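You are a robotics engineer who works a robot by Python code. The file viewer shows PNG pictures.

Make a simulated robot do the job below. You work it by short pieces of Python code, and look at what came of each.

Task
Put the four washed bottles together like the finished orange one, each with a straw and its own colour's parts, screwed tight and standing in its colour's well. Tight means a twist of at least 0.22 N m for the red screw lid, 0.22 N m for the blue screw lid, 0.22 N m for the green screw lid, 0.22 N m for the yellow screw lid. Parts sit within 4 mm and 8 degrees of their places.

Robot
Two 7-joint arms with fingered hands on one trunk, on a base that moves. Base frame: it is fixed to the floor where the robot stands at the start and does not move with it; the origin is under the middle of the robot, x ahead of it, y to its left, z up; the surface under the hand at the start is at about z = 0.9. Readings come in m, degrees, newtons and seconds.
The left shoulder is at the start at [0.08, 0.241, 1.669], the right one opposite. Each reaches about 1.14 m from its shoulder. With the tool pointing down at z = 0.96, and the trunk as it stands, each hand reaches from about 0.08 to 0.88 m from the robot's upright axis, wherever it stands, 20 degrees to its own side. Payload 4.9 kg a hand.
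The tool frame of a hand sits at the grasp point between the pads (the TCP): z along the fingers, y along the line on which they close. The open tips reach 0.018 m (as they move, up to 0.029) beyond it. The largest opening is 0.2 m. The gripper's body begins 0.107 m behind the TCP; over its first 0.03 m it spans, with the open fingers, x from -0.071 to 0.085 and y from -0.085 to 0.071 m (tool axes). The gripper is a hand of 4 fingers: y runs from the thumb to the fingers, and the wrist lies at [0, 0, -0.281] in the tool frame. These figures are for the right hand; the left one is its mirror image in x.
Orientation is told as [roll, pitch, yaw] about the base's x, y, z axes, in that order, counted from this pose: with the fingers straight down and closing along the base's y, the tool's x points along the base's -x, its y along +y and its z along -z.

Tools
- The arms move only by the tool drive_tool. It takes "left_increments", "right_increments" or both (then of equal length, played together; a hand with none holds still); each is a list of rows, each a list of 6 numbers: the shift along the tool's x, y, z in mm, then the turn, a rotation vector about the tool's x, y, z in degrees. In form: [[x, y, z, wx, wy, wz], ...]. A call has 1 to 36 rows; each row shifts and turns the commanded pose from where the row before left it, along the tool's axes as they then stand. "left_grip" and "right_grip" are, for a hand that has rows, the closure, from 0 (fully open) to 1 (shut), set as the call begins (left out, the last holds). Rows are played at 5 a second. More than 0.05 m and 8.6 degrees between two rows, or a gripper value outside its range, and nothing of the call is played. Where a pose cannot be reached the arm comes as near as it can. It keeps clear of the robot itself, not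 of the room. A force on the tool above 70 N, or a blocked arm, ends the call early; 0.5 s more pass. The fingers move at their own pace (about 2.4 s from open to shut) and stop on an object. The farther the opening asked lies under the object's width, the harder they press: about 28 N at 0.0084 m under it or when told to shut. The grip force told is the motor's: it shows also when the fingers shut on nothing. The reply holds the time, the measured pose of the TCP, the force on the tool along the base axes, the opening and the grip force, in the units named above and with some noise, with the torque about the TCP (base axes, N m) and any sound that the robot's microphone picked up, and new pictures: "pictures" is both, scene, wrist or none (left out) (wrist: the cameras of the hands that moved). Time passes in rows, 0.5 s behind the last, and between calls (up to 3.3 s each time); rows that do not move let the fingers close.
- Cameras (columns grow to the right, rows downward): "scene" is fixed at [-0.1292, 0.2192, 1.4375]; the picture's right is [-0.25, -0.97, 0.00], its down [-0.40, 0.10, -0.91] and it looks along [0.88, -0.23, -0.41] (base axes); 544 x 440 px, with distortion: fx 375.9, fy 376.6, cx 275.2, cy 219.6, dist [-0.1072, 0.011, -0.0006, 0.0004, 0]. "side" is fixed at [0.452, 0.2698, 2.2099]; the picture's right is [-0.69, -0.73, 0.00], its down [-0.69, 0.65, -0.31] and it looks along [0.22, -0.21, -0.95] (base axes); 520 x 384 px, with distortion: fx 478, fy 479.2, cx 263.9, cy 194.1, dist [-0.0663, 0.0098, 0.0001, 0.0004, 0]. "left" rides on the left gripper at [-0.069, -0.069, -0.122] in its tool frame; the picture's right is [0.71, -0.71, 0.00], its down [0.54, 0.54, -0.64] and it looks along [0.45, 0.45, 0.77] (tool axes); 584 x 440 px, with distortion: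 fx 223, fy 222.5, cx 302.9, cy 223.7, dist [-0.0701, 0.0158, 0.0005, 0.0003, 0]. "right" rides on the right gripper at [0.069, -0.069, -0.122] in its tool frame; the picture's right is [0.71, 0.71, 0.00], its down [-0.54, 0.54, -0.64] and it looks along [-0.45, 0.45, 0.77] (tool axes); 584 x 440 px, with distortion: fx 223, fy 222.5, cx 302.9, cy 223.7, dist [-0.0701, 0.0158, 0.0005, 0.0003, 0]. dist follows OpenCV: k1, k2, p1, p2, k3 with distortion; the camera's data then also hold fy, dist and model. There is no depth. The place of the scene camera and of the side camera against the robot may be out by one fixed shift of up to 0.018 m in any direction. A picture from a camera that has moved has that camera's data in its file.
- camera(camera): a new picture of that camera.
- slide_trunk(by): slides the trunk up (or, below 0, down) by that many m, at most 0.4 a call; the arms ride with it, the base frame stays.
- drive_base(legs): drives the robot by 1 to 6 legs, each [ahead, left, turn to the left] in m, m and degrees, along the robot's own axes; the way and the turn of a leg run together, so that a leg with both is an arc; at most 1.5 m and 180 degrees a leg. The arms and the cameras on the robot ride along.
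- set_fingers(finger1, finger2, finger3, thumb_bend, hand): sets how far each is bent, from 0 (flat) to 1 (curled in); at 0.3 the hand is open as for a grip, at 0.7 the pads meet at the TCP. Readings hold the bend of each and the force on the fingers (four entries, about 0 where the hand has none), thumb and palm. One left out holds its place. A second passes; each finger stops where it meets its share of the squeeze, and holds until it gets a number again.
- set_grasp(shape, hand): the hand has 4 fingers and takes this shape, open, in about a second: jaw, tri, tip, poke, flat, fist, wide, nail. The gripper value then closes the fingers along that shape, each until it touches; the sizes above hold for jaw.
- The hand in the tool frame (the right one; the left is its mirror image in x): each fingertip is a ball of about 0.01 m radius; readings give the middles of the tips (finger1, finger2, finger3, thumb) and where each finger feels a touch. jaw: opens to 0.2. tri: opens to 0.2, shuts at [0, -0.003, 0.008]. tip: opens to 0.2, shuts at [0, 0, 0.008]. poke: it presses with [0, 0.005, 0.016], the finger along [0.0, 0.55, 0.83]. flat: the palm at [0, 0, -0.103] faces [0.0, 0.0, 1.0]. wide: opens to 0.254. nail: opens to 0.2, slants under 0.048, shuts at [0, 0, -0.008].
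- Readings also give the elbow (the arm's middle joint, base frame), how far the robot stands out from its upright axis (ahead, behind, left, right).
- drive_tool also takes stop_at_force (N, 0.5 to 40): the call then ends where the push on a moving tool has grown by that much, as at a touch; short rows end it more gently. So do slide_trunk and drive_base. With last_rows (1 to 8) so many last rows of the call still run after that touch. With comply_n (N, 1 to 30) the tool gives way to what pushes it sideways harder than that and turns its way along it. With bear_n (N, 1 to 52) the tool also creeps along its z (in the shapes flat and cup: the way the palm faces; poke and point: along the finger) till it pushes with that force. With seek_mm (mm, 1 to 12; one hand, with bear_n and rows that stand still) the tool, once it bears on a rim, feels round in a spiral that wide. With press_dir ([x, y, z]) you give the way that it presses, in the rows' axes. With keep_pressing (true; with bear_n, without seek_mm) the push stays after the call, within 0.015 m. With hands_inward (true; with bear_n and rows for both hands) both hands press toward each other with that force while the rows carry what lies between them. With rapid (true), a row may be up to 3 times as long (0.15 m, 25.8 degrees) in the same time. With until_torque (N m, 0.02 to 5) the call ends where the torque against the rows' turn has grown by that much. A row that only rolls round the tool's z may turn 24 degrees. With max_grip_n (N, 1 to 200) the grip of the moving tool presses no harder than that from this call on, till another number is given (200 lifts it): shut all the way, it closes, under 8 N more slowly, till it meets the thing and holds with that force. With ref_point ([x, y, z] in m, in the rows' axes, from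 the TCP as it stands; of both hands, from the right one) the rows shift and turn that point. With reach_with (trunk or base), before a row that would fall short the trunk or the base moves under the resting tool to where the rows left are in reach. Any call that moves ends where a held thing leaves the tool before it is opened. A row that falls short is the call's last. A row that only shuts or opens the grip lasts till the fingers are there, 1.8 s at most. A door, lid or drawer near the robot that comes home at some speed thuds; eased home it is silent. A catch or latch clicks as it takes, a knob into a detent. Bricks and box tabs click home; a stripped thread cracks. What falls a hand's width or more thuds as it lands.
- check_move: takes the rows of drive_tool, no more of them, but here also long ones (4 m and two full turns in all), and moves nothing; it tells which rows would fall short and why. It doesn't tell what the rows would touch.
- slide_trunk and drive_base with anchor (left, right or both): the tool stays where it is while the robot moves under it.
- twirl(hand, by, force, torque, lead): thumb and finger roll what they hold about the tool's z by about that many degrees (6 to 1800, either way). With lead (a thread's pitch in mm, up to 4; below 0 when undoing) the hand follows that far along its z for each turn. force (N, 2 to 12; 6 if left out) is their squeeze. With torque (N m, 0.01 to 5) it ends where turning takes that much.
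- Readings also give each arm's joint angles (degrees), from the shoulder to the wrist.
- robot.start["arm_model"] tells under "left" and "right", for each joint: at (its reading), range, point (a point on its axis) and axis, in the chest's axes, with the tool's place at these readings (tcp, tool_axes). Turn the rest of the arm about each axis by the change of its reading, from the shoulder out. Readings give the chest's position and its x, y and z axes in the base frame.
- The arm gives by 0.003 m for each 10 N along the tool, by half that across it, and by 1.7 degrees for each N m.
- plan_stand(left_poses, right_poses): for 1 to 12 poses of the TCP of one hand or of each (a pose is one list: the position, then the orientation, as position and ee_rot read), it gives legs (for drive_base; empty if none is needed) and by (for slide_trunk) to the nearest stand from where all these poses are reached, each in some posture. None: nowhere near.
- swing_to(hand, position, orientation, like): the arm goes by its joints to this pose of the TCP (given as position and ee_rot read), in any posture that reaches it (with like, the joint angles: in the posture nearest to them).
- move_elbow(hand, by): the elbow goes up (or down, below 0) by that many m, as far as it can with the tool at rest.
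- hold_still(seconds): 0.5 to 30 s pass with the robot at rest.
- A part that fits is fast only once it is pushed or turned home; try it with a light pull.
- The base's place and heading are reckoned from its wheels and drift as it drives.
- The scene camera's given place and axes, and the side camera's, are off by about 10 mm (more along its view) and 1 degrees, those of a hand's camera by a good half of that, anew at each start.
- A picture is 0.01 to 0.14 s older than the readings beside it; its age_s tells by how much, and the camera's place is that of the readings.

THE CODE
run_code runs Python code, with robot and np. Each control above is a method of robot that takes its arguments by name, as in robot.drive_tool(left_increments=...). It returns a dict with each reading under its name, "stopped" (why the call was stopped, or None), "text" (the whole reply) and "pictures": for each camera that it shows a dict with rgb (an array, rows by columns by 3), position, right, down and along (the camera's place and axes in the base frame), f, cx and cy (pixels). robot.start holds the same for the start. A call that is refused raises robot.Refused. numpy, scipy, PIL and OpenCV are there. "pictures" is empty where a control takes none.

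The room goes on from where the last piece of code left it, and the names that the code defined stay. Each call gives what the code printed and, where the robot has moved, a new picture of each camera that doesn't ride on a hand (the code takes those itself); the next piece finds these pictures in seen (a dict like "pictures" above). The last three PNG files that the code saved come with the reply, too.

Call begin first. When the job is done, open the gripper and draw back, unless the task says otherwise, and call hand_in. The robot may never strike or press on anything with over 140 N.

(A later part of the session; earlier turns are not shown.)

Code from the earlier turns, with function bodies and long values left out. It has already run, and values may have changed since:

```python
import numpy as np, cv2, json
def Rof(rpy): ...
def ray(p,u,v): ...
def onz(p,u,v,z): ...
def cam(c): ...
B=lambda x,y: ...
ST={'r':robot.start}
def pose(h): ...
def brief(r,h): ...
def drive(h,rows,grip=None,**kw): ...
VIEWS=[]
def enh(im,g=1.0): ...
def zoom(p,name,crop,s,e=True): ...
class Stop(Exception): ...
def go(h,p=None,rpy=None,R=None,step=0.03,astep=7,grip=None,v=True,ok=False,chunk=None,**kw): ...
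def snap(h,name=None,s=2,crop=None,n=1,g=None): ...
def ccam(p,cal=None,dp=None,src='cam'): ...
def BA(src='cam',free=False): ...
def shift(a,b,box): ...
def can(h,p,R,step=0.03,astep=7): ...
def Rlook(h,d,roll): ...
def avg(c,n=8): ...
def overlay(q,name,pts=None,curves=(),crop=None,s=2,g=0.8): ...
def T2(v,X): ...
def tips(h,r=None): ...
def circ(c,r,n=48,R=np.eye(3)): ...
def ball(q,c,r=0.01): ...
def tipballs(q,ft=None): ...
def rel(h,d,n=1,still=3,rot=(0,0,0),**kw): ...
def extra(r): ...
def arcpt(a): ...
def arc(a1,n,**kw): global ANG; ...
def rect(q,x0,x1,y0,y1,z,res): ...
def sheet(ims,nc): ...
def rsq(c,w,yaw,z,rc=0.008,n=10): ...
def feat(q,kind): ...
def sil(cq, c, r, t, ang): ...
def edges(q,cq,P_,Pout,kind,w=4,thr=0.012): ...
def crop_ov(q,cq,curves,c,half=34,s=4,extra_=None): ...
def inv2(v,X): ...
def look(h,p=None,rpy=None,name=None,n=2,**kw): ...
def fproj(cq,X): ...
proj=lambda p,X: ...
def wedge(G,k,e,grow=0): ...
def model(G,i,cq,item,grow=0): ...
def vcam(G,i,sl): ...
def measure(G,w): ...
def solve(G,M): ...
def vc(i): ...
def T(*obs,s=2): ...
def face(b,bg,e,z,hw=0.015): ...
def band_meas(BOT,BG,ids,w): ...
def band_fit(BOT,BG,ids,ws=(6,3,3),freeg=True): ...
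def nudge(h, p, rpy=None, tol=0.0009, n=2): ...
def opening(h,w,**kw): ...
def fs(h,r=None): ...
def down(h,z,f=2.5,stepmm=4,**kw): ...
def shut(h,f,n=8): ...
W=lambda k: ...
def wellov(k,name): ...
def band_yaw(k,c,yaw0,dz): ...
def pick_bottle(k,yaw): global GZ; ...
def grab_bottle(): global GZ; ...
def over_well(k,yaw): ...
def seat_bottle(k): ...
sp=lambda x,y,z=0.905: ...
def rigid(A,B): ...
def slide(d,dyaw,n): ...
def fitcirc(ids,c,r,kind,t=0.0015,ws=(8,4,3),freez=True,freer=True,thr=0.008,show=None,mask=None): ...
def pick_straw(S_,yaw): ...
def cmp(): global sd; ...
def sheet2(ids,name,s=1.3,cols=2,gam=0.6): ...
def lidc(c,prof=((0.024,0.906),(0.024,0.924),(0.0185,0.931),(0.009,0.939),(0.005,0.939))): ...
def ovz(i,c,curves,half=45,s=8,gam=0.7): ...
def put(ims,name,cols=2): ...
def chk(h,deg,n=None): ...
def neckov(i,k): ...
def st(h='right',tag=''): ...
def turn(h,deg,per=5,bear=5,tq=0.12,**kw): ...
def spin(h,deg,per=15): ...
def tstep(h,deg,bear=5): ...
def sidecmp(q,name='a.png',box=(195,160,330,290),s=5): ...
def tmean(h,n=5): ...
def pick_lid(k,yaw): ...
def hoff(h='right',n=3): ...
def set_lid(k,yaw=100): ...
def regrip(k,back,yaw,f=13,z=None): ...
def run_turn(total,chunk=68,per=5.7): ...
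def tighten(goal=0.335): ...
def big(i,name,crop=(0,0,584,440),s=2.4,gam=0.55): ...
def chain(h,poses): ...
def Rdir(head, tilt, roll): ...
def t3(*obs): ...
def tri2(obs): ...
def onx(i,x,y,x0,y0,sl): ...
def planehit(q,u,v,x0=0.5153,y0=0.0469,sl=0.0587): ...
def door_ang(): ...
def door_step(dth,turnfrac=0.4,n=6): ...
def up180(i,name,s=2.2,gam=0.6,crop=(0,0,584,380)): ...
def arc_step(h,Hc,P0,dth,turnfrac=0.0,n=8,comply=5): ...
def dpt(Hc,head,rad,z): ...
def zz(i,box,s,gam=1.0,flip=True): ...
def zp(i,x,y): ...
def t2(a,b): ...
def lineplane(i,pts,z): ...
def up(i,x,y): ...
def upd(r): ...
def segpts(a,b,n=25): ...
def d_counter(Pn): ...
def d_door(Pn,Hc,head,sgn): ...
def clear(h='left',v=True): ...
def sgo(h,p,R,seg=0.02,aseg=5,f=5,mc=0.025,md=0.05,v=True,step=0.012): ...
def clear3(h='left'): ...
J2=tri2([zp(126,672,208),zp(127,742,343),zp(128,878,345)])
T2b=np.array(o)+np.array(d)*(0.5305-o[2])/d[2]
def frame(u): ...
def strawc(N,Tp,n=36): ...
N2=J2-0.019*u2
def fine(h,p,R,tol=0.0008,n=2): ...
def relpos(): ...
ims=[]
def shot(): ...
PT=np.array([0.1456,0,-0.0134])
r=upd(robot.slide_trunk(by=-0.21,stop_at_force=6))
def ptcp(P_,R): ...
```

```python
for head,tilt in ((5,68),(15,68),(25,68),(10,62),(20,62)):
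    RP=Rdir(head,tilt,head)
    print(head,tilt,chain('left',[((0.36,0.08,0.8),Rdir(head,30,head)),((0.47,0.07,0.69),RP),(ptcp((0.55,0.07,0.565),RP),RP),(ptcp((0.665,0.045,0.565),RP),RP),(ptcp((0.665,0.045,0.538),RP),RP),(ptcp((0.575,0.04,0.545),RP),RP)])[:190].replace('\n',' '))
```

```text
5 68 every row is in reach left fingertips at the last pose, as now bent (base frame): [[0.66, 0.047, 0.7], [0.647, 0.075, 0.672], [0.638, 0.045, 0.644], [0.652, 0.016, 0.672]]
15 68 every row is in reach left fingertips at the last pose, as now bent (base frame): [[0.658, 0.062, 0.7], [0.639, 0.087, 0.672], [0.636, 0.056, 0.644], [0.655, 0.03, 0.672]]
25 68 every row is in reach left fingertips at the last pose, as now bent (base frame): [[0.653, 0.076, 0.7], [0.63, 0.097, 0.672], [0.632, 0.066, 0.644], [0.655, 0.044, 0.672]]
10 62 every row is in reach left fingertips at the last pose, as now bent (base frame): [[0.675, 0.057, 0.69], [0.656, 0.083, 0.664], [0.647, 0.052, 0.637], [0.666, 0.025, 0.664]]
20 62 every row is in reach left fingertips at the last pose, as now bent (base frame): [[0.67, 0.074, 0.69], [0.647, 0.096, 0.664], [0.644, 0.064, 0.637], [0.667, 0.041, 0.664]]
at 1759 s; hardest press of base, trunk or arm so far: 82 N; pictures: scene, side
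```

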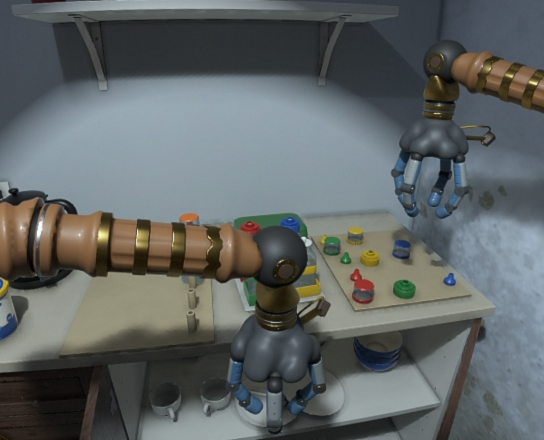

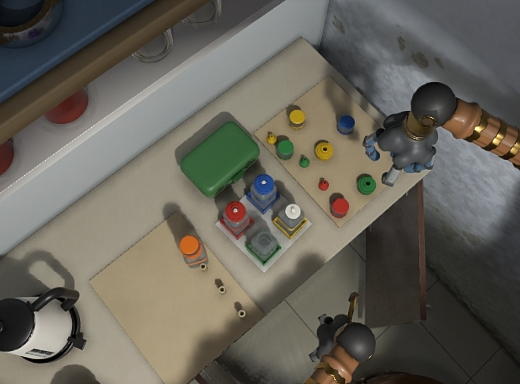

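```python
RP=Rdir(8,68,8)
sgo('left',(0.36,0.08,0.8),Rdir(8,30,8),f=None,seg=0.03,aseg=8,step=0.015)
sgo('left',(0.47,0.07,0.69),RP,f=None,seg=0.03,aseg=6,step=0.015)
r=upd(robot.set_fingers(finger3=0.0,hand='left'))
for k in range(5):
    r=upd(robot.hold_still(seconds=1))
    if r['left_bend'][2]<0.01: break
print(r['left_bend'],r['left_fingertips'])
def ptip(): p,R=pose('left'); return p+R@np.array(ST['r']['left_fingertips'][2])
sgo('left',ptcp((0.545,0.06,0.562),RP),RP,mc=0.012); print(ptip(),clear3(),ST['r']['left_bend'])
q=look('left',n=3); big(len(VIEWS)-1,'a.png',s=2.3,gam=0.9)
```

```text
[0.3598 0.0813 0.8009] clear {'ctr': (0.11, 'hand'), 'dL': (0.255, 'hand'), 'dR': (0.118, 'hand')} elb [0.291  0.428  1.2312] q [11.5, 98.8, -115.2, 120.5, -122.8, 79.5, 34.9]
[0.4706 0.0721 0.6903] clear {'ctr': (0.098, 'hand'), 'dL': (0.182, 'fore'), 'dR': (0.088, 'wrist')} elb [0.2847 0.3074 1.1029] q [-5.3, 84.2, -138.3, 98.5, -160.4, 93.8, 53.8]
[0.62, 0.62, 0.15, 0.62] [[-0.03, 0.0002, 0.0082], [-0.0006, 0.0284, 0.0079], [0.1333, 0.0003, -0.0073], [0.0001, -0.0299, 0.0086]]
clear {'ctr': (0.03, 'hand'), 'dL': (0.185, 'fore'), 'dR': (0.136, 'wrist')} elb [0.2842 0.3091 1.1078] q [-4.8, 84.3, -137.6, 82.1, -159.9, 78.8, 47.3]
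Traceback (most recent call last):
  File "code190", line 10, in <module>
    sgo('left',ptcp((0.545,0.06,0.562),RP),RP,mc=0.012); print(ptip(),clear3(),ST['r']['left_bend'])
    ~~~^^^^^^^^^^^^^^^^^^^^^^^^^^^^^^^^^^^^^^^^^^^^^^^^
  File "code167", line 16, in sgo
    if (c[0]<mc and c[0]<c0[0]+0.0005) or (min(c[1:])<md and min(c[1:])<min(c0[1:])+0.0005): clear(h); raise Stop('clearance')
                                                                                                       ^^^^^^^^^^^^^^^^^^^^^^^
Stop: clearance
at 1784 s; hardest press of base, trunk or arm so far: 82 N; pictures: scene, side
```

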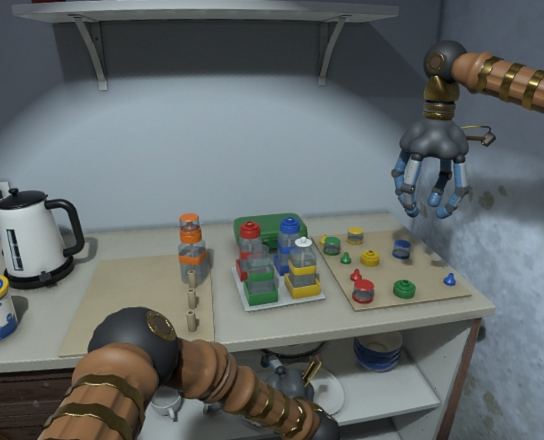

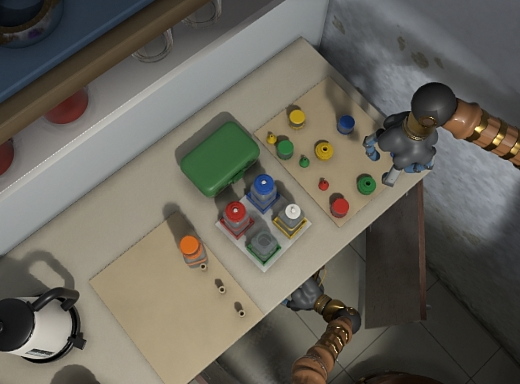

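```python
def ptip(): p,R=pose('left'); return p+R@np.array(ST['r']['left_fingertips'][2])
print(ST['r']['left_bend'],ST['r']['left_fingertips'][2],ptip(),pose('left')[0],clear3())
PT=np.array([0.1333,0,-0.0073])
sgo('left',ptcp((0.55,0.06,0.560),RP),RP,mc=0.012); print(ptip(),clear3(),ST['r']['left_bend'])
q=look('left',n=3); i=len(VIEWS)-1; big(i,'a.png',s=2.3,gam=0.9)
```

```text
[0.62, 0.62, 0.0, 0.62] [0.1398, -0.0007, -0.0105] [0.5299 0.0608 0.5649] [0.5913 0.0703 0.6906] [0.008812174232608654, 0.1846133054163407, 0.13577628786794832]
[0.6083 0.0669 0.6831] clear {'ctr': (0.03, 'hand'), 'dL': (0.179, 'fore'), 'dR': (0.148, 'wrist')} elb [0.282  0.3054 1.0961] q [-5.3, 83.2, -137.6, 78.6, -160.4, 75.9, 46.8]
[0.5467 0.0571 0.5575] [0.01386437279962473, 0.17904453580892576, 0.14776921071029153] [0.62, 0.62, 0.0, 0.62]
view 143 [0.6062 0.0677 0.6806] [ -0.6279 -67.9965   8.4242]
at 1787 s; hardest press of base, trunk or arm so far: 82 N; pictures: scene, side, a.png
```

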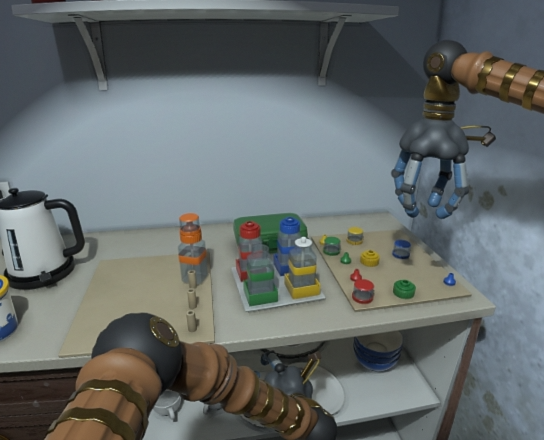

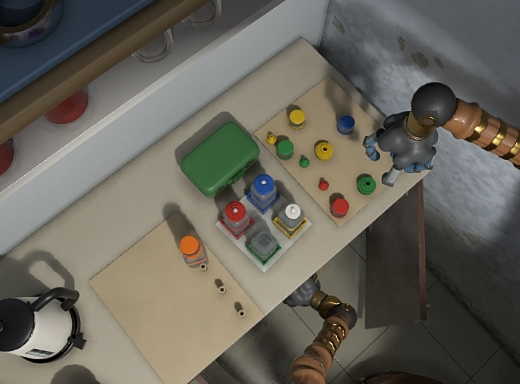

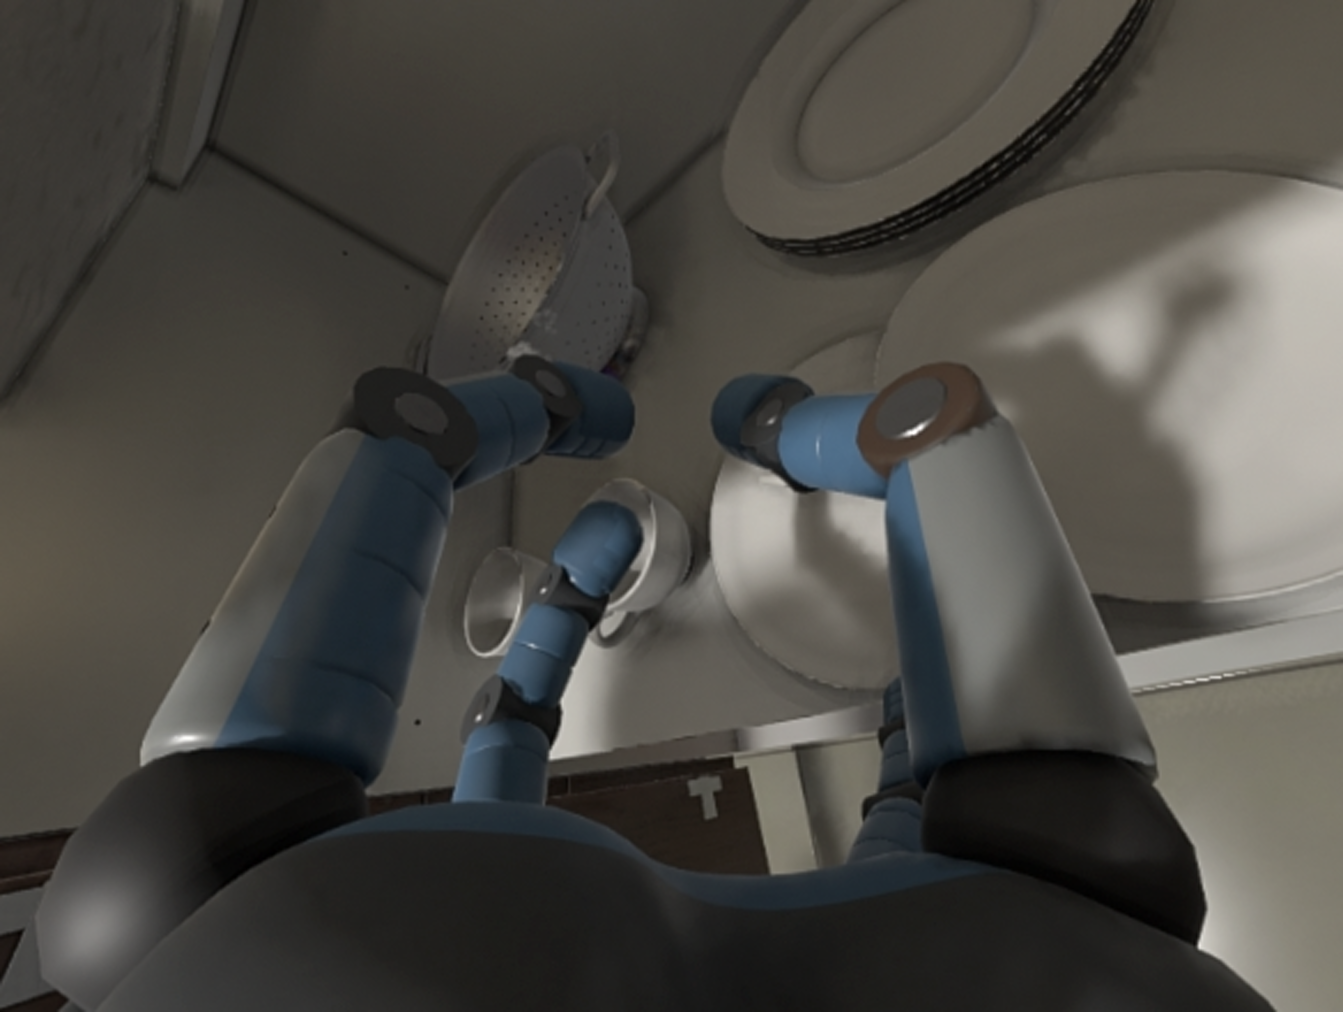

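```python
r=upd(robot.set_fingers(thumb_bend=0.1,hand='left'))
for k in range(4): r=upd(robot.hold_still(seconds=1))
print(r['left_bend'],r['left_fingertips'],ptip())
PT=np.array(r['left_fingertips'][2]); PT[1]=0
q=look('left',n=4); i=len(VIEWS)-1
u2=(T2b-J2)/np.linalg.norm(T2b-J2); 
put([ovz(i,(0.625,0.05,0.545),strawc(N2-[0,0,0.003],T2b)+[circ(ptip(),0.0105,20)],85,6,0.8)],'a.png',1)
```

```text
[0.62, 0.62, 0.0, 0.31] [[-0.03, 0.0002, 0.0082], [-0.0006, 0.0284, 0.0079], [0.1398, -0.0007, -0.0105], [0.0004, -0.1411, -0.0092]] [0.5471 0.0573 0.5574]
view 144 [0.6062 0.0678 0.6806] [ -0.6279 -67.9965   8.4242]
at 1793 s; hardest press of base, trunk or arm so far: 82 N; pictures: scene, side, a.png
```

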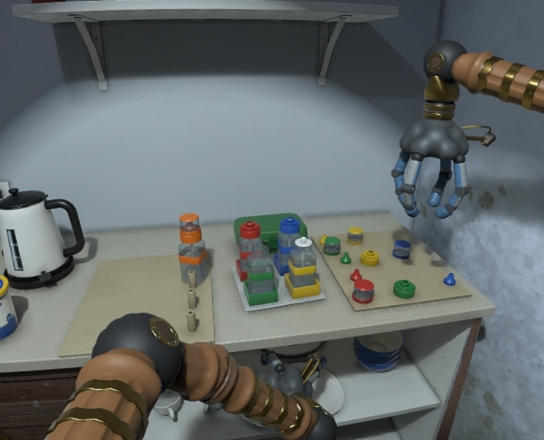

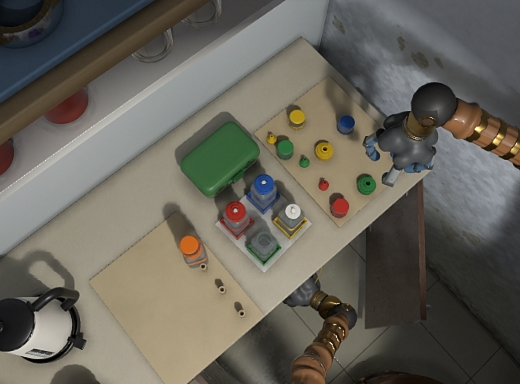

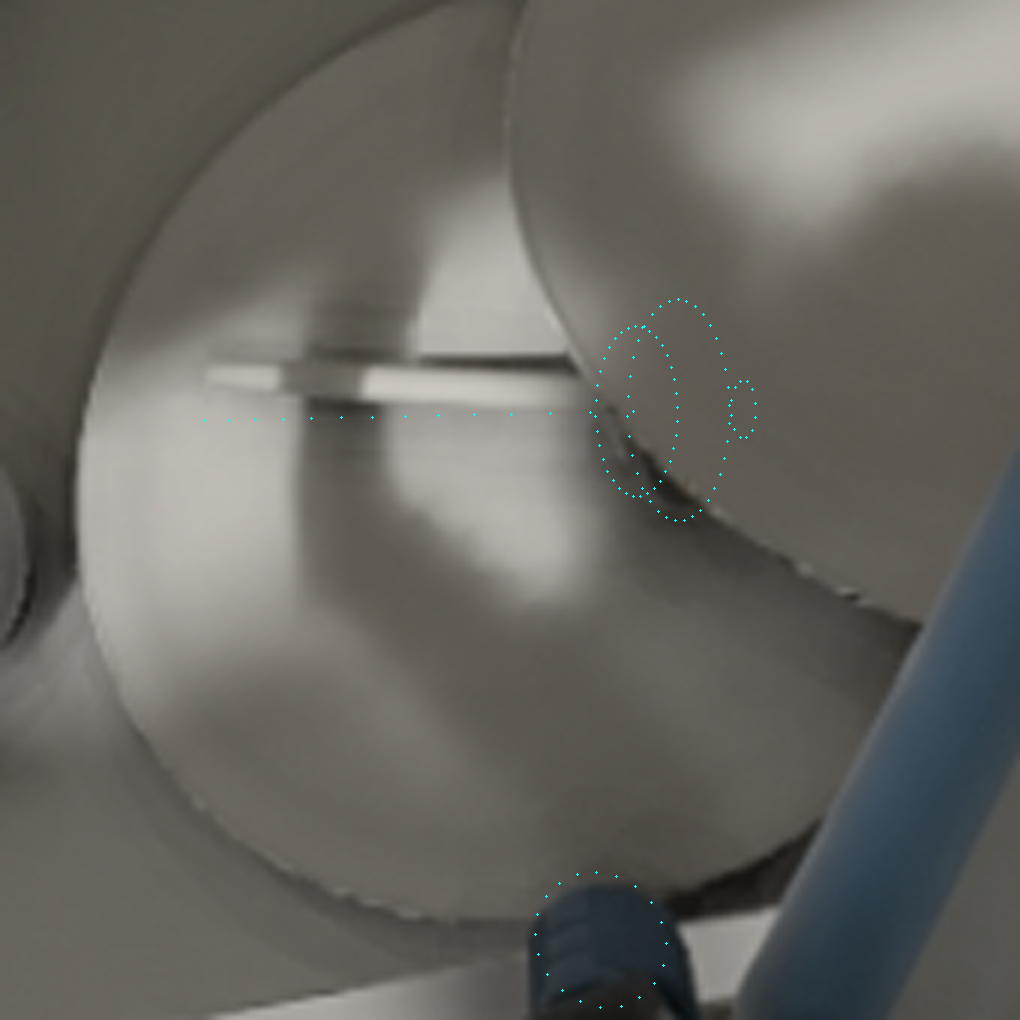

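```python
def op(i,c,half,s,x,y):
    u=np.array(proj(vc(i),np.array(c,float))).ravel()[:2]; x0,y0=int(round(u[0]))-half,int(round(u[1]))-half
    return (vc(i),x0+x/s-.5,y0+y/s-.5)
c_=(0.625,0.05,0.545)
Ta=onz(*op(144,c_,85,6,206,376),0.5305); Tb=onz(*op(144,c_,85,6,560,390),0.5425); print(Ta,Tb,np.degrees(np.arctan2(*(Ta-Tb)[1::-1])))
print('rim',[np.round(onz(*op(144,c_,85,6,x,y),z),4) for x,y,z in ((510,150,0.578),(535,290,0.578),(600,400,0.575),(700,505,0.571))])
pts=np.array([onz(*op(144,c_,85,6,x,y),0.535) for x,y in ((78,500),(130,270),(300,70),(110,680),(260,855),(480,925),(700,890))])
A=np.c_[2*pts[:,:2],np.ones(len(pts))]; sol=np.linalg.lstsq(A,(pts[:,:2]**2).sum(1),rcond=None)[0]; print('plate',sol[:2],np.sqrt(sol[2]+sol[0]**2+sol[1]**2))
ub=(Ta-Tb)/np.linalg.norm(Ta-Tb); C2=Ta-0.113*ub; print('C2',C2)
```

```text
[0.6963 0.1129 0.5305] [0.6455 0.0339 0.5425] 57.26698630104442
rim [array([0.6757, 0.0184, 0.578 ]), array([0.6478, 0.0241, 0.578 ]), array([0.6253, 0.0219, 0.575 ]), array([0.6035, 0.0149, 0.571 ])]
plate [0.6556 0.0546] 0.10381154464502855
C2 [0.6357 0.0186 0.5448]
at 1793 s; hardest press of base, trunk or arm so far: 82 N; pictures: none, as the robot has not moved
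```

```python
def pgo(P_,f=2.5,seg=0.015,step=0.006,mc=0.008):
    sgo('left',ptcp(P_,RP),RP,mc=mc,f=f,seg=seg,step=step,v=False); print(np.round(ptip(),4),np.round(clear3(),3),ST['r']['left_ft_force'],ST['r']['left_finger forces'])
pgo((0.62,0.058,0.559)); pgo((0.678,0.049,0.558)); pgo((0.678,0.049,0.539),step=0.003)
q=look('left',n=2); i=len(VIEWS)-1; ims=[ovz(i,(0.635,0.05,0.545),[circ(ptip(),0.0105,20)],85,4,0.7)]
pgo((0.659,0.056,0.539),step=0.003)
q=look('left',n=2); i=len(VIEWS)-1; ims.append(ovz(i,(0.635,0.05,0.545),[circ(ptip(),0.0105,20)],85,4,0.7)); put(ims,'a.png')
```

```text
[0.6214 0.0571 0.5587] [0.013 0.178 0.199] [0.3, 0.1, -0.4] [0.1, 0.1, 0.0, 0.0, 0.0, 0.1]
[0.6763 0.0467 0.5595] [0.01  0.177 0.232] [0.3, 0.1, -0.4] [0.1, 0.0, 0.0, 0.1, 0.1, 0.0]
[0.6764 0.05   0.5398] [0.024 0.171 0.231] [0.1, -0.5, -0.6] [0.0, 0.1, 0.0, 0.0, 0.0, 0.1]
view 145 [0.7391 0.0597 0.6647] [  0.4096 -67.8867   7.941 ]
[0.6572 0.056  0.5411] [0.031 0.17  0.224] [0.3, 0.0, 0.9] [0.0, 0.1, 0.0, 0.0, 0.0, 0.1]
view 146 [0.7189 0.0654 0.6645] [  0.4271 -67.8503   7.5028]
at 1810 s; hardest press of base, trunk or arm so far: 82 N; pictures: scene, side, a.png
```

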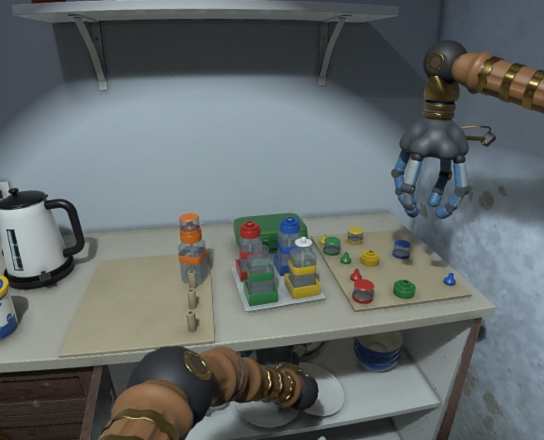

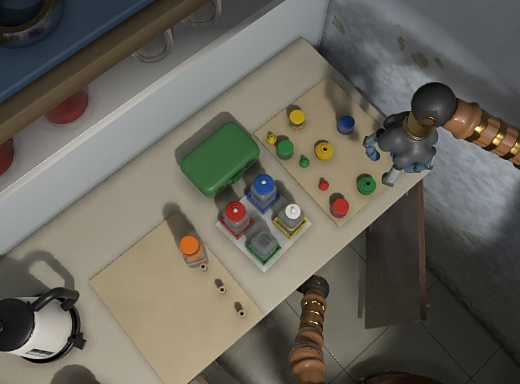

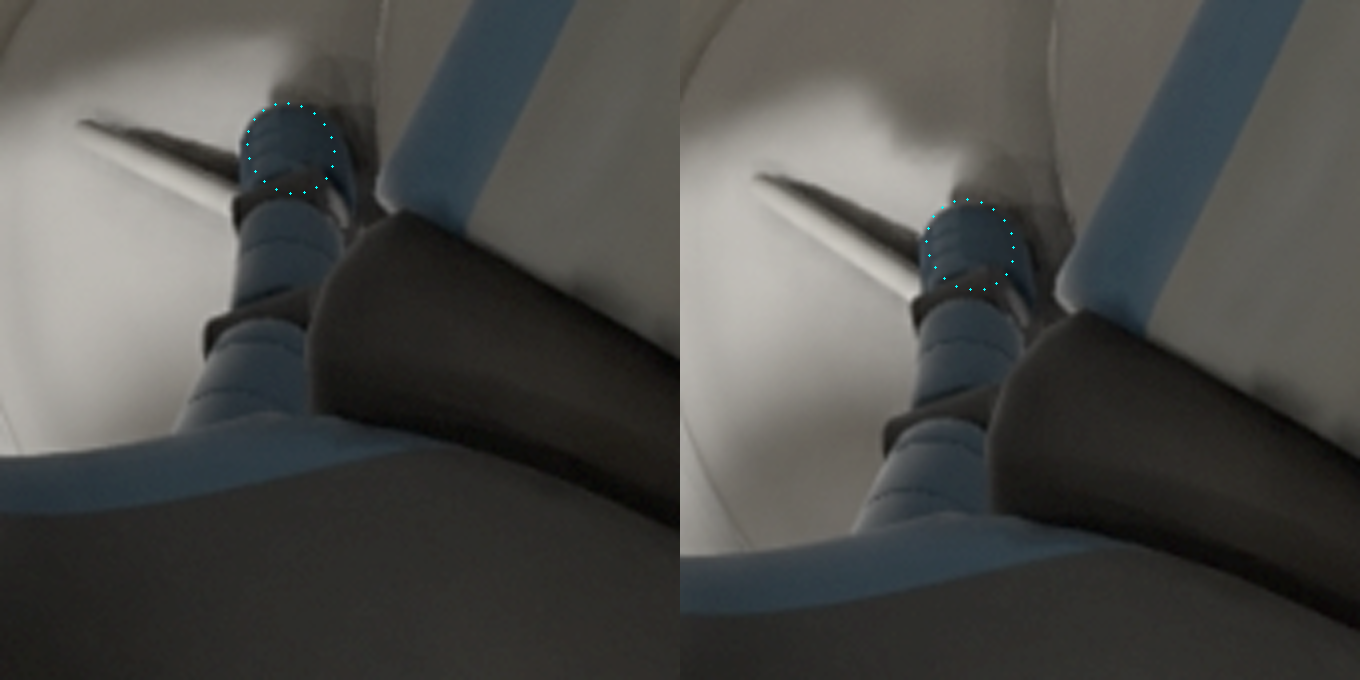

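```python
c_=(0.635,0.05,0.545)
def line_from(i,c_,half,s,pa,pb,zb=0.538):
    Ta=onz(*op(i,c_,half,s,*pa),0.5305); Tb=onz(*op(i,c_,half,s,*pb),zb); ub=(Ta-Tb)/np.linalg.norm(Ta-Tb)
    print('tip',np.round(Ta,4),'head %.1f'%np.degrees(np.arctan2(ub[1],ub[0])),'disc',np.round(Ta-0.113*ub,4)); return Ta,ub
line_from(145,c_,85,4,(78,132),(232,202)); line_from(146,c_,85,4,(752-680,186),(912-680,286))
pgo((0.641,0.060,0.5405),step=0.003)
q=look('left',n=2); i=len(VIEWS)-1; put([ovz(i,c_,[circ(ptip(),0.0105,20)],85,5,0.7)],'a.png',1)
```

```text
tip [0.6956 0.1116 0.5305] head 57.1 disc [0.6349 0.0178 0.5469]
tip [0.6898 0.1156 0.5305] head 48.2 disc [0.6151 0.0322 0.5454]
[0.6412 0.0581 0.5406] [0.031 0.17  0.214] [0.0, -0.6, 0.1] [0.0, 0.0, 0.1, 0.0, 0.0, 0.1]
view 147 [0.7007 0.0679 0.6666] [ -0.61   -68.017    8.6706]
at 1813 s; hardest press of base, trunk or arm so far: 82 N; pictures: scene, side, a.png
```

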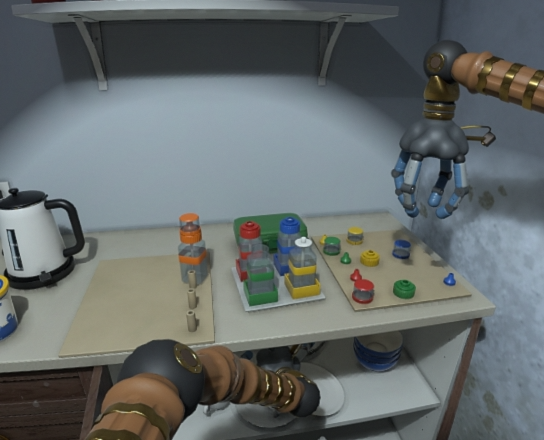

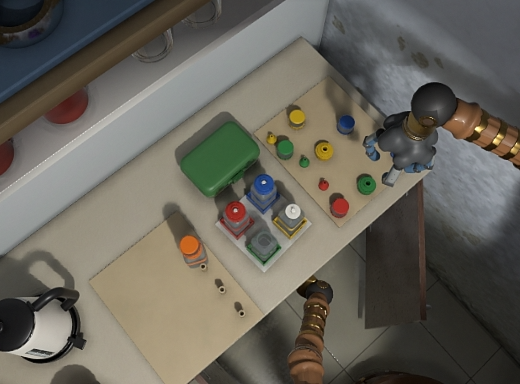

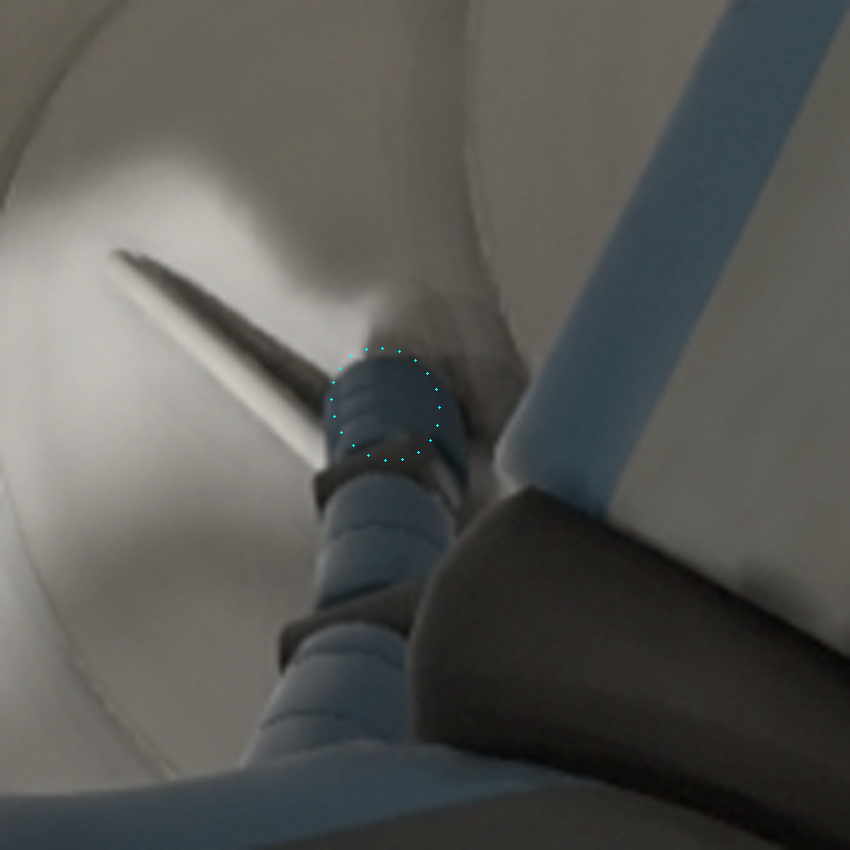

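```python
line_from(147,c_,85,5,(110,265),(322,462))
pgo((0.638,0.063,0.5405),step=0.003)
pgo((0.648,0.064,0.556),step=0.004); pgo((0.655,0.09,0.557)); pgo((0.54,0.095,0.558))
q=look('left',n=4); i=len(VIEWS)-1; put([ovz(i,(0.63,0.06,0.545),[],85,6,0.8)],'a.png',1)
```

```text
tip [0.6885 0.1151 0.5305] head 36.4 disc [0.5981 0.0484 0.5429]
[0.6379 0.0614 0.5416] [0.03  0.172 0.215] [-0.4, 0.2, 0.1] [0.0, 0.0, 0.0, 0.0, 0.0, 0.0]
[0.6486 0.0656 0.5571] [0.015 0.179 0.223] [-0.5, -0.2, 0.2] [0.0, 0.1, 0.0, 0.0, 0.0, 0.0]
[0.654  0.0903 0.5561] [0.016 0.164 0.246] [0.4, 0.4, 0.0] [0.0, 0.1, 0.1, 0.0, 0.0, 0.1]
[0.5394 0.095  0.5572] [0.015 0.162 0.167] [0.6, -0.6, 0.4] [0.0, 0.0, 0.1, 0.0, 0.1, 0.0]
view 148 [0.5998 0.1063 0.6827] [  0.3054 -68.0893   8.1515]
at 1828 s; hardest press of base, trunk or arm so far: 82 N; pictures: scene, side, a.png
```

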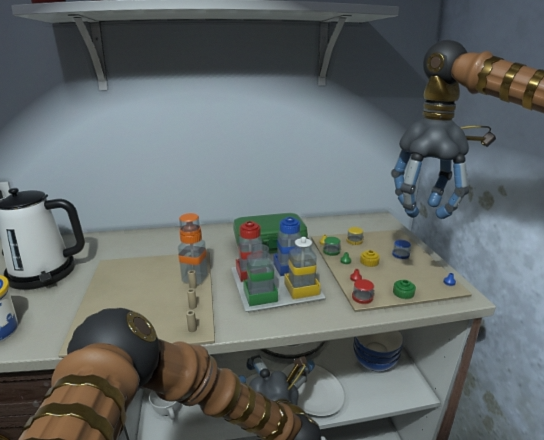

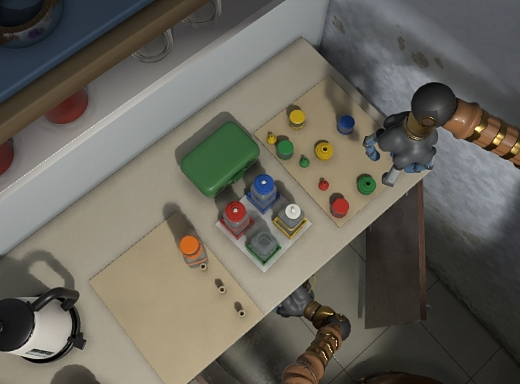

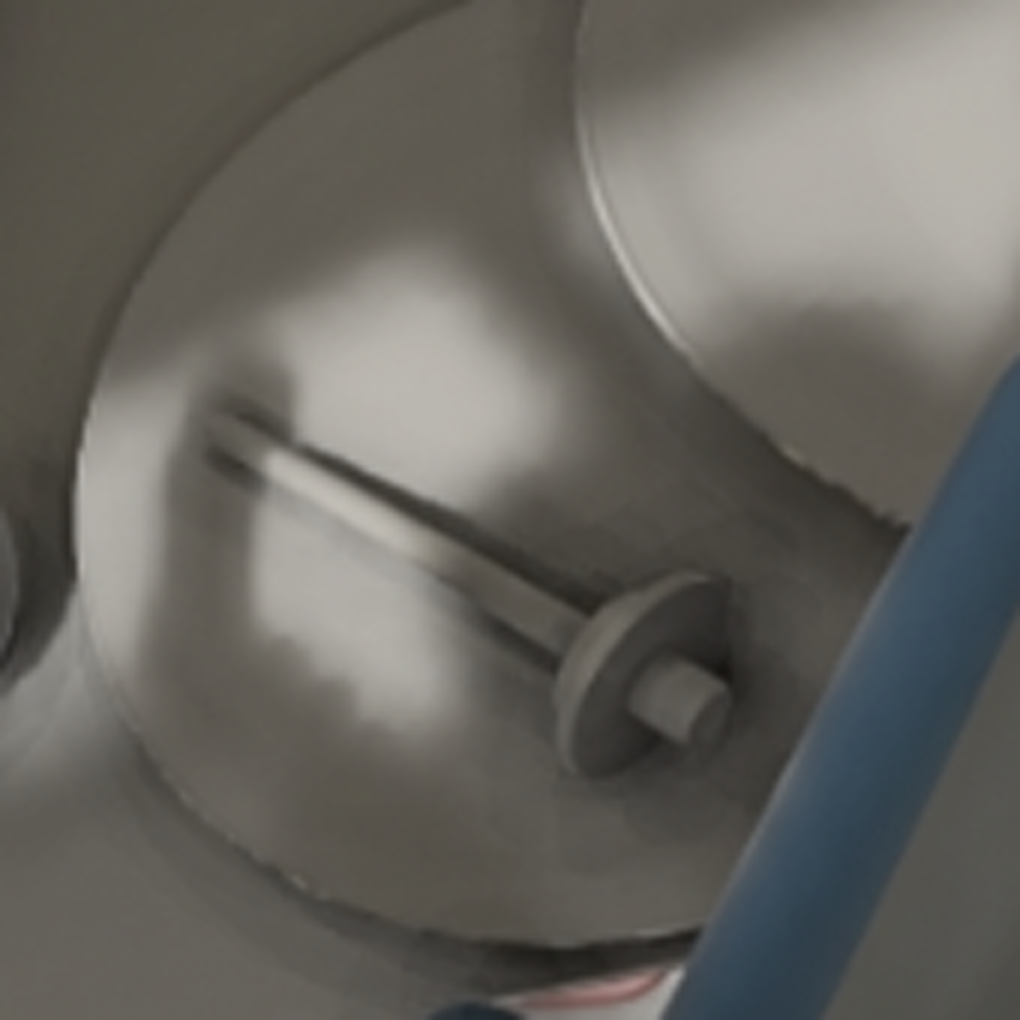

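```python
c_=(0.63,0.06,0.545)
N2=onz(*op(148,c_,85,6,710,722),0.5475); T2_=onz(*op(148,c_,85,6,208,425),0.5305); print(N2,T2_,np.linalg.norm(N2-T2_),np.degrees(np.arctan2(*(T2_-N2)[1::-1])))
sgo('left',(0.47,0.09,0.685),RP,f=None,mc=0.008)
opening('left',0.05); print(ST['r']['left_bend'],ST['r']['left_fingertips'])
u2=(T2_-N2)/np.linalg.norm(T2_-N2); C2=N2+0.0145*u2; print(C2)
for head,tilt in ((-48,36),(-48,39),(-43,38)):
    RG=Rdir(head,tilt,head+45)
    print(head,tilt,chain('left',[((0.45,0.09,0.66),Rdir(0,40,8)),((0.46,0.09,0.63),RG),(C2-0.06*RG[:,2],RG),(C2-0.015*RG[:,2],RG)])[:200].replace('\n',' '))
```

```text
[0.5812 0.0443 0.5475] [0.6895 0.1166 0.5305] 0.13132186658407446 33.71803616047439
[0.4692 0.0911 0.6843] clear {'ctr': (0.103, 'hand'), 'dL': (0.167, 'fore'), 'dR': (0.105, 'wrist')} elb [0.2832 0.3236 1.0984] q [-3.1, 83.4, -138.9, 99.5, -162.2, 94.2, 53.8]
[0.62, 0.62, 0.61, 0.6] [[-0.0297, -0.0006, 0.0066], [-0.0001, 0.0301, 0.0074], [0.0334, 0.0006, 0.0071], [-0.0004, -0.0321, 0.0069]]
[0.5932 0.0523 0.5456]
-48 36 every row is in reach left fingertips at the last pose, as now bent (base frame): [[0.617, 0.055, 0.564], [0.595, 0.081, 0.539], [0.559, 0.053, 0.537], [0.586, 0.025, 0.565]]
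-48 39 every row is in reach left fingertips at the last pose, as now bent (base frame): [[0.617, 0.056, 0.565], [0.595, 0.081, 0.538], [0.56, 0.052, 0.536], [0.585, 0.026, 0.565]]
-43 38 every row is in reach left fingertips at the last pose, as now bent (base frame): [[0.616, 0.058, 0.564], [0.592, 0.081, 0.538], [0.56, 0.049, 0.536], [0.587, 0.025, 0.565]]
at 1837 s; hardest press of base, trunk or arm so far: 82 N; pictures: scene, side
```

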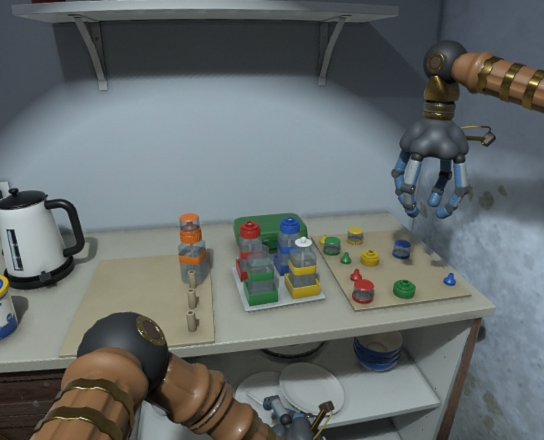

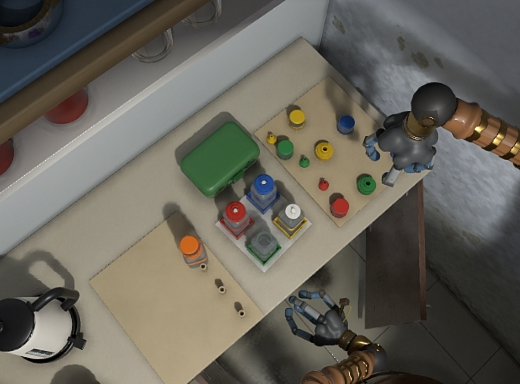

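```python
RG=Rdir(-50,38,-5); zt=RG[:,2]
sgo('left',(0.45,0.09,0.66),Rdir(0,40,8),f=None,aseg=5)
sgo('left',(0.47,0.085,0.635),Rdir(-25,38,0),f=None,aseg=3,seg=0.01)
sgo('left',(0.50,0.085,0.62),RG,f=None,aseg=2.5,seg=0.01,mc=0.015)
sgo('left',(0.545,0.095,0.605),RG,seg=0.01,mc=0.015)
q=look('left',n=4); ia=len(VIEWS)-1
put([ovz(ia,C2,strawc(N2,T2_),70,6,0.8)],'a.png',1)
```

```text
[0.4494 0.0889 0.6603] clear {'ctr': (0.083, 'hand'), 'dL': (0.168, 'fore'), 'dR': (0.15, 'wrist')} elb [0.2917 0.4056 1.1451] q [7.8, 89.6, -131.4, 105.5, -146.8, 67.8, 43.7]
[0.4693 0.0853 0.6347] clear {'ctr': (0.076, 'hand'), 'dL': (0.103, 'fore'), 'dR': (0.206, 'hand')} elb [0.2758 0.4857 1.1134] q [18.3, 85.4, -129.4, 102.8, -155.7, 47.7, 33.6]
[0.5    0.0835 0.6222] clear {'ctr': (0.055, 'hand'), 'dL': (0.076, 'fore'), 'dR': (0.261, 'hand')} elb [0.2741 0.5002 1.1288] q [20.3, 86.9, -132.7, 92.8, -149.4, 19.7, 26.8]
[0.546  0.0942 0.6057] clear {'ctr': (0.031, 'wrist'), 'dL': (0.082, 'fore'), 'dR': (0.301, 'hand')} elb [0.2853 0.4518 1.1469] q [13.2, 89.7, -141.4, 83.3, -159.8, 10.4, 44.9]
view 149 [0.5449 0.0955 0.6068] [-28.4751 -25.9564   1.3931]
at 1859 s; hardest press of base, trunk or arm so far: 82 N; pictures: scene, side, a.png
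```

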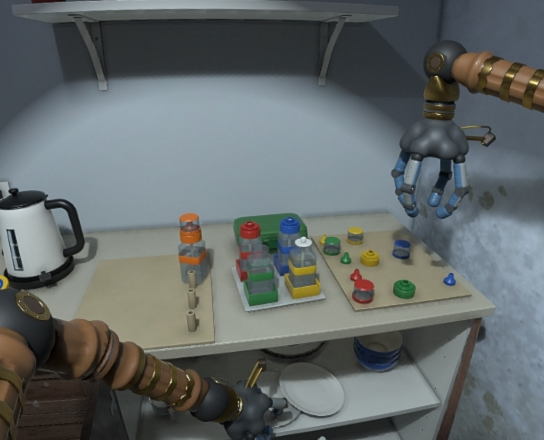

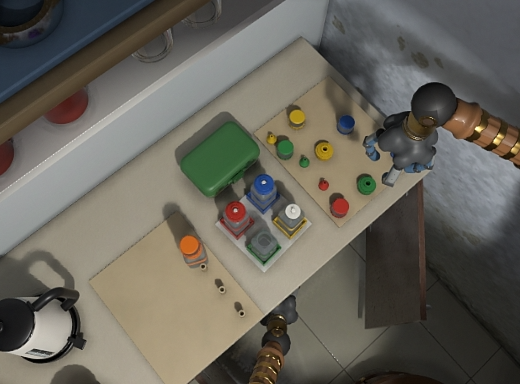

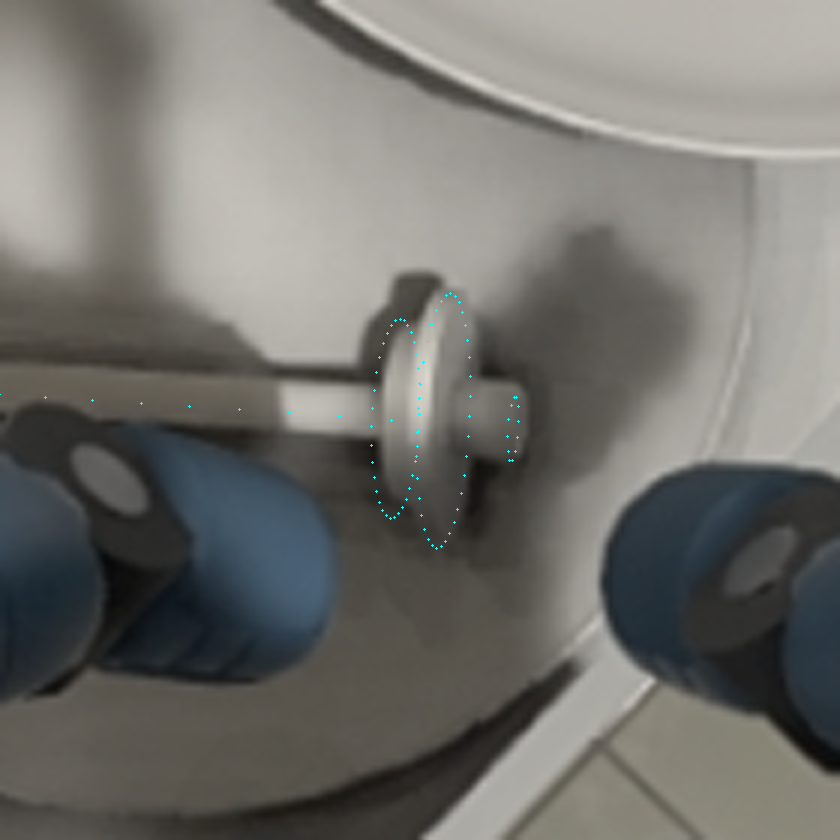

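```python
lat=np.array([np.cos(np.radians(40)),np.sin(np.radians(40)),0]); hd=np.array([np.cos(np.radians(-50)),np.sin(np.radians(-50)),0]); upf=np.cross(zt,lat); upf*=np.sign(upf[2])
C1g=C2+0.0012*hd-0.0012*lat
opening('left',0.032)
sgo('left',C1g-0.045*zt+0.002*upf,RG,seg=0.008,mc=0.012)
fine('left',C1g-0.045*zt+0.002*upf,RG,n=1); print(relpos())
rel('left',list(zt*20),n=6,still=2,stop_at_force=1.8); fs('left'); print(relpos()); clear()
q=look('left',n=3); i=len(VIEWS)-1; sh=C1g-C2
put([ovz(i,C1g,strawc(N2+sh,T2_+sh),60,7,0.8)],'a.png',1)
```

```text
[0.5753 0.0714 0.5814] clear {'ctr': (0.021, 'fore'), 'dL': (0.086, 'fore'), 'dR': (0.306, 'hand')} elb [0.2859 0.4211 1.1194] q [9.2, 85.7, -141.1, 73.5, -147.5, 6.6, 33.4]
err [-0.1 -1.5 -0.6]
[-1.   1.5 38.1]
left pos [0.5841, 0.0616, 0.5662] open 0.031 gf 0.1 ff [0.0, 0.1, 0.0, 0.0, 0.0, 0.0] F [0.47, 0.18, 0.03] T [0.0, -0.01, -0.01] [] None
[-0.2  1.5 16.9]
clear {'ctr': (0.021, 'fore'), 'dL': (0.085, 'fore'), 'dR': (0.305, 'hand')} elb [0.2834 0.4045 1.0965] q [7.5, 83.1, -140.5, 68.7, -135.8, 5.6, 21.3]
view 150 [0.5837 0.0638 0.5662] [-28.9423 -25.7133   2.0446]
at 1870 s; hardest press of base, trunk or arm so far: 82 N; pictures: scene, side, a.png
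```

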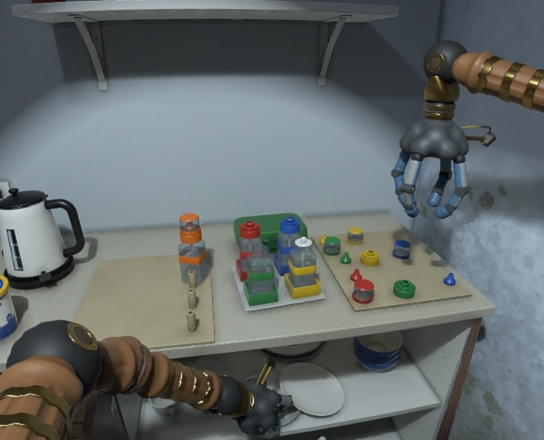

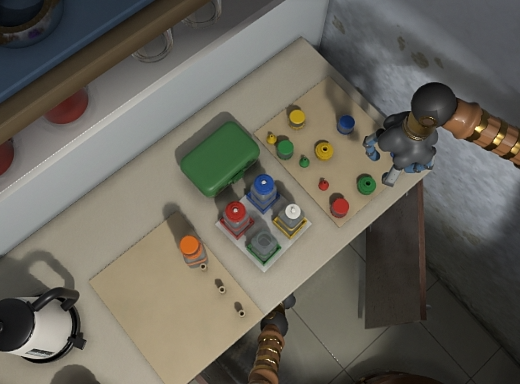

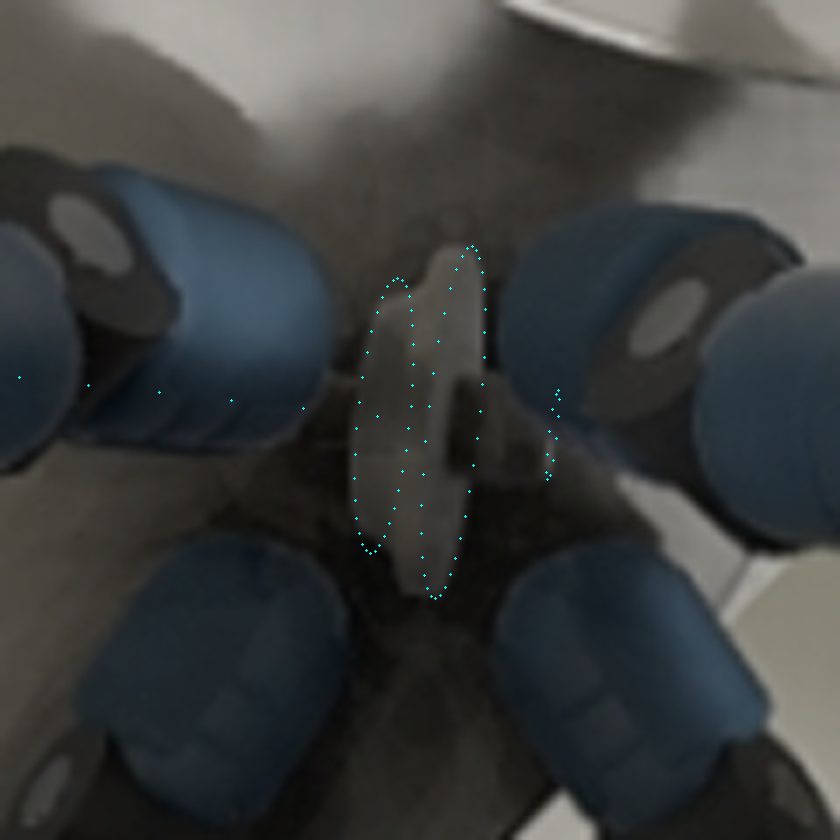

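```python
rel('left',list(hd*5+np.array([0,0,-2.5])),n=4,still=1,stop_at_force=1.8); print(relpos())
rel('left',list(hd*2.5+np.array([0,0,-5])),n=6,still=2,stop_at_force=1.8); fs('left'); print(relpos()); clear()
q=look('left',n=2); i=len(VIEWS)-1
put([ovz(i,C1g,strawc(N2+sh,T2_+sh),60,7,0.8)],'a.png',1)
```

```text
[-0.9  5.4 12.5]
left pos [0.5876, 0.0573, 0.564] open 0.0306 gf 0.0 ff [0.1, 0.1, 1.6, 0.1, 0.0, 0.1] F [0.4, 0.5, 1.9] T [-0.01, 0.06, -0.02] ['left_touch: [-, -, [0.0413, 0.0032, 0.0063], -]'] stopped in row 4 (left hand): the force on the tool changed by as much as was asked; the commanded pose now lies on the row's line, as far along as the tool got
[-0.2  4.5 11.8]
clear {'ctr': (0.019, 'fore'), 'dL': (0.09, 'fore'), 'dR': (0.305, 'hand')} elb [0.2837 0.3959 1.0968] q [6.0, 83.0, -141.8, 67.1, -134.5, 4.4, 21.5]
view 151 [0.5873 0.0601 0.5647] [-28.9533 -25.6985   2.1106]
at 1873 s; hardest press of base, trunk or arm so far: 82 N; pictures: scene, side, a.png
```

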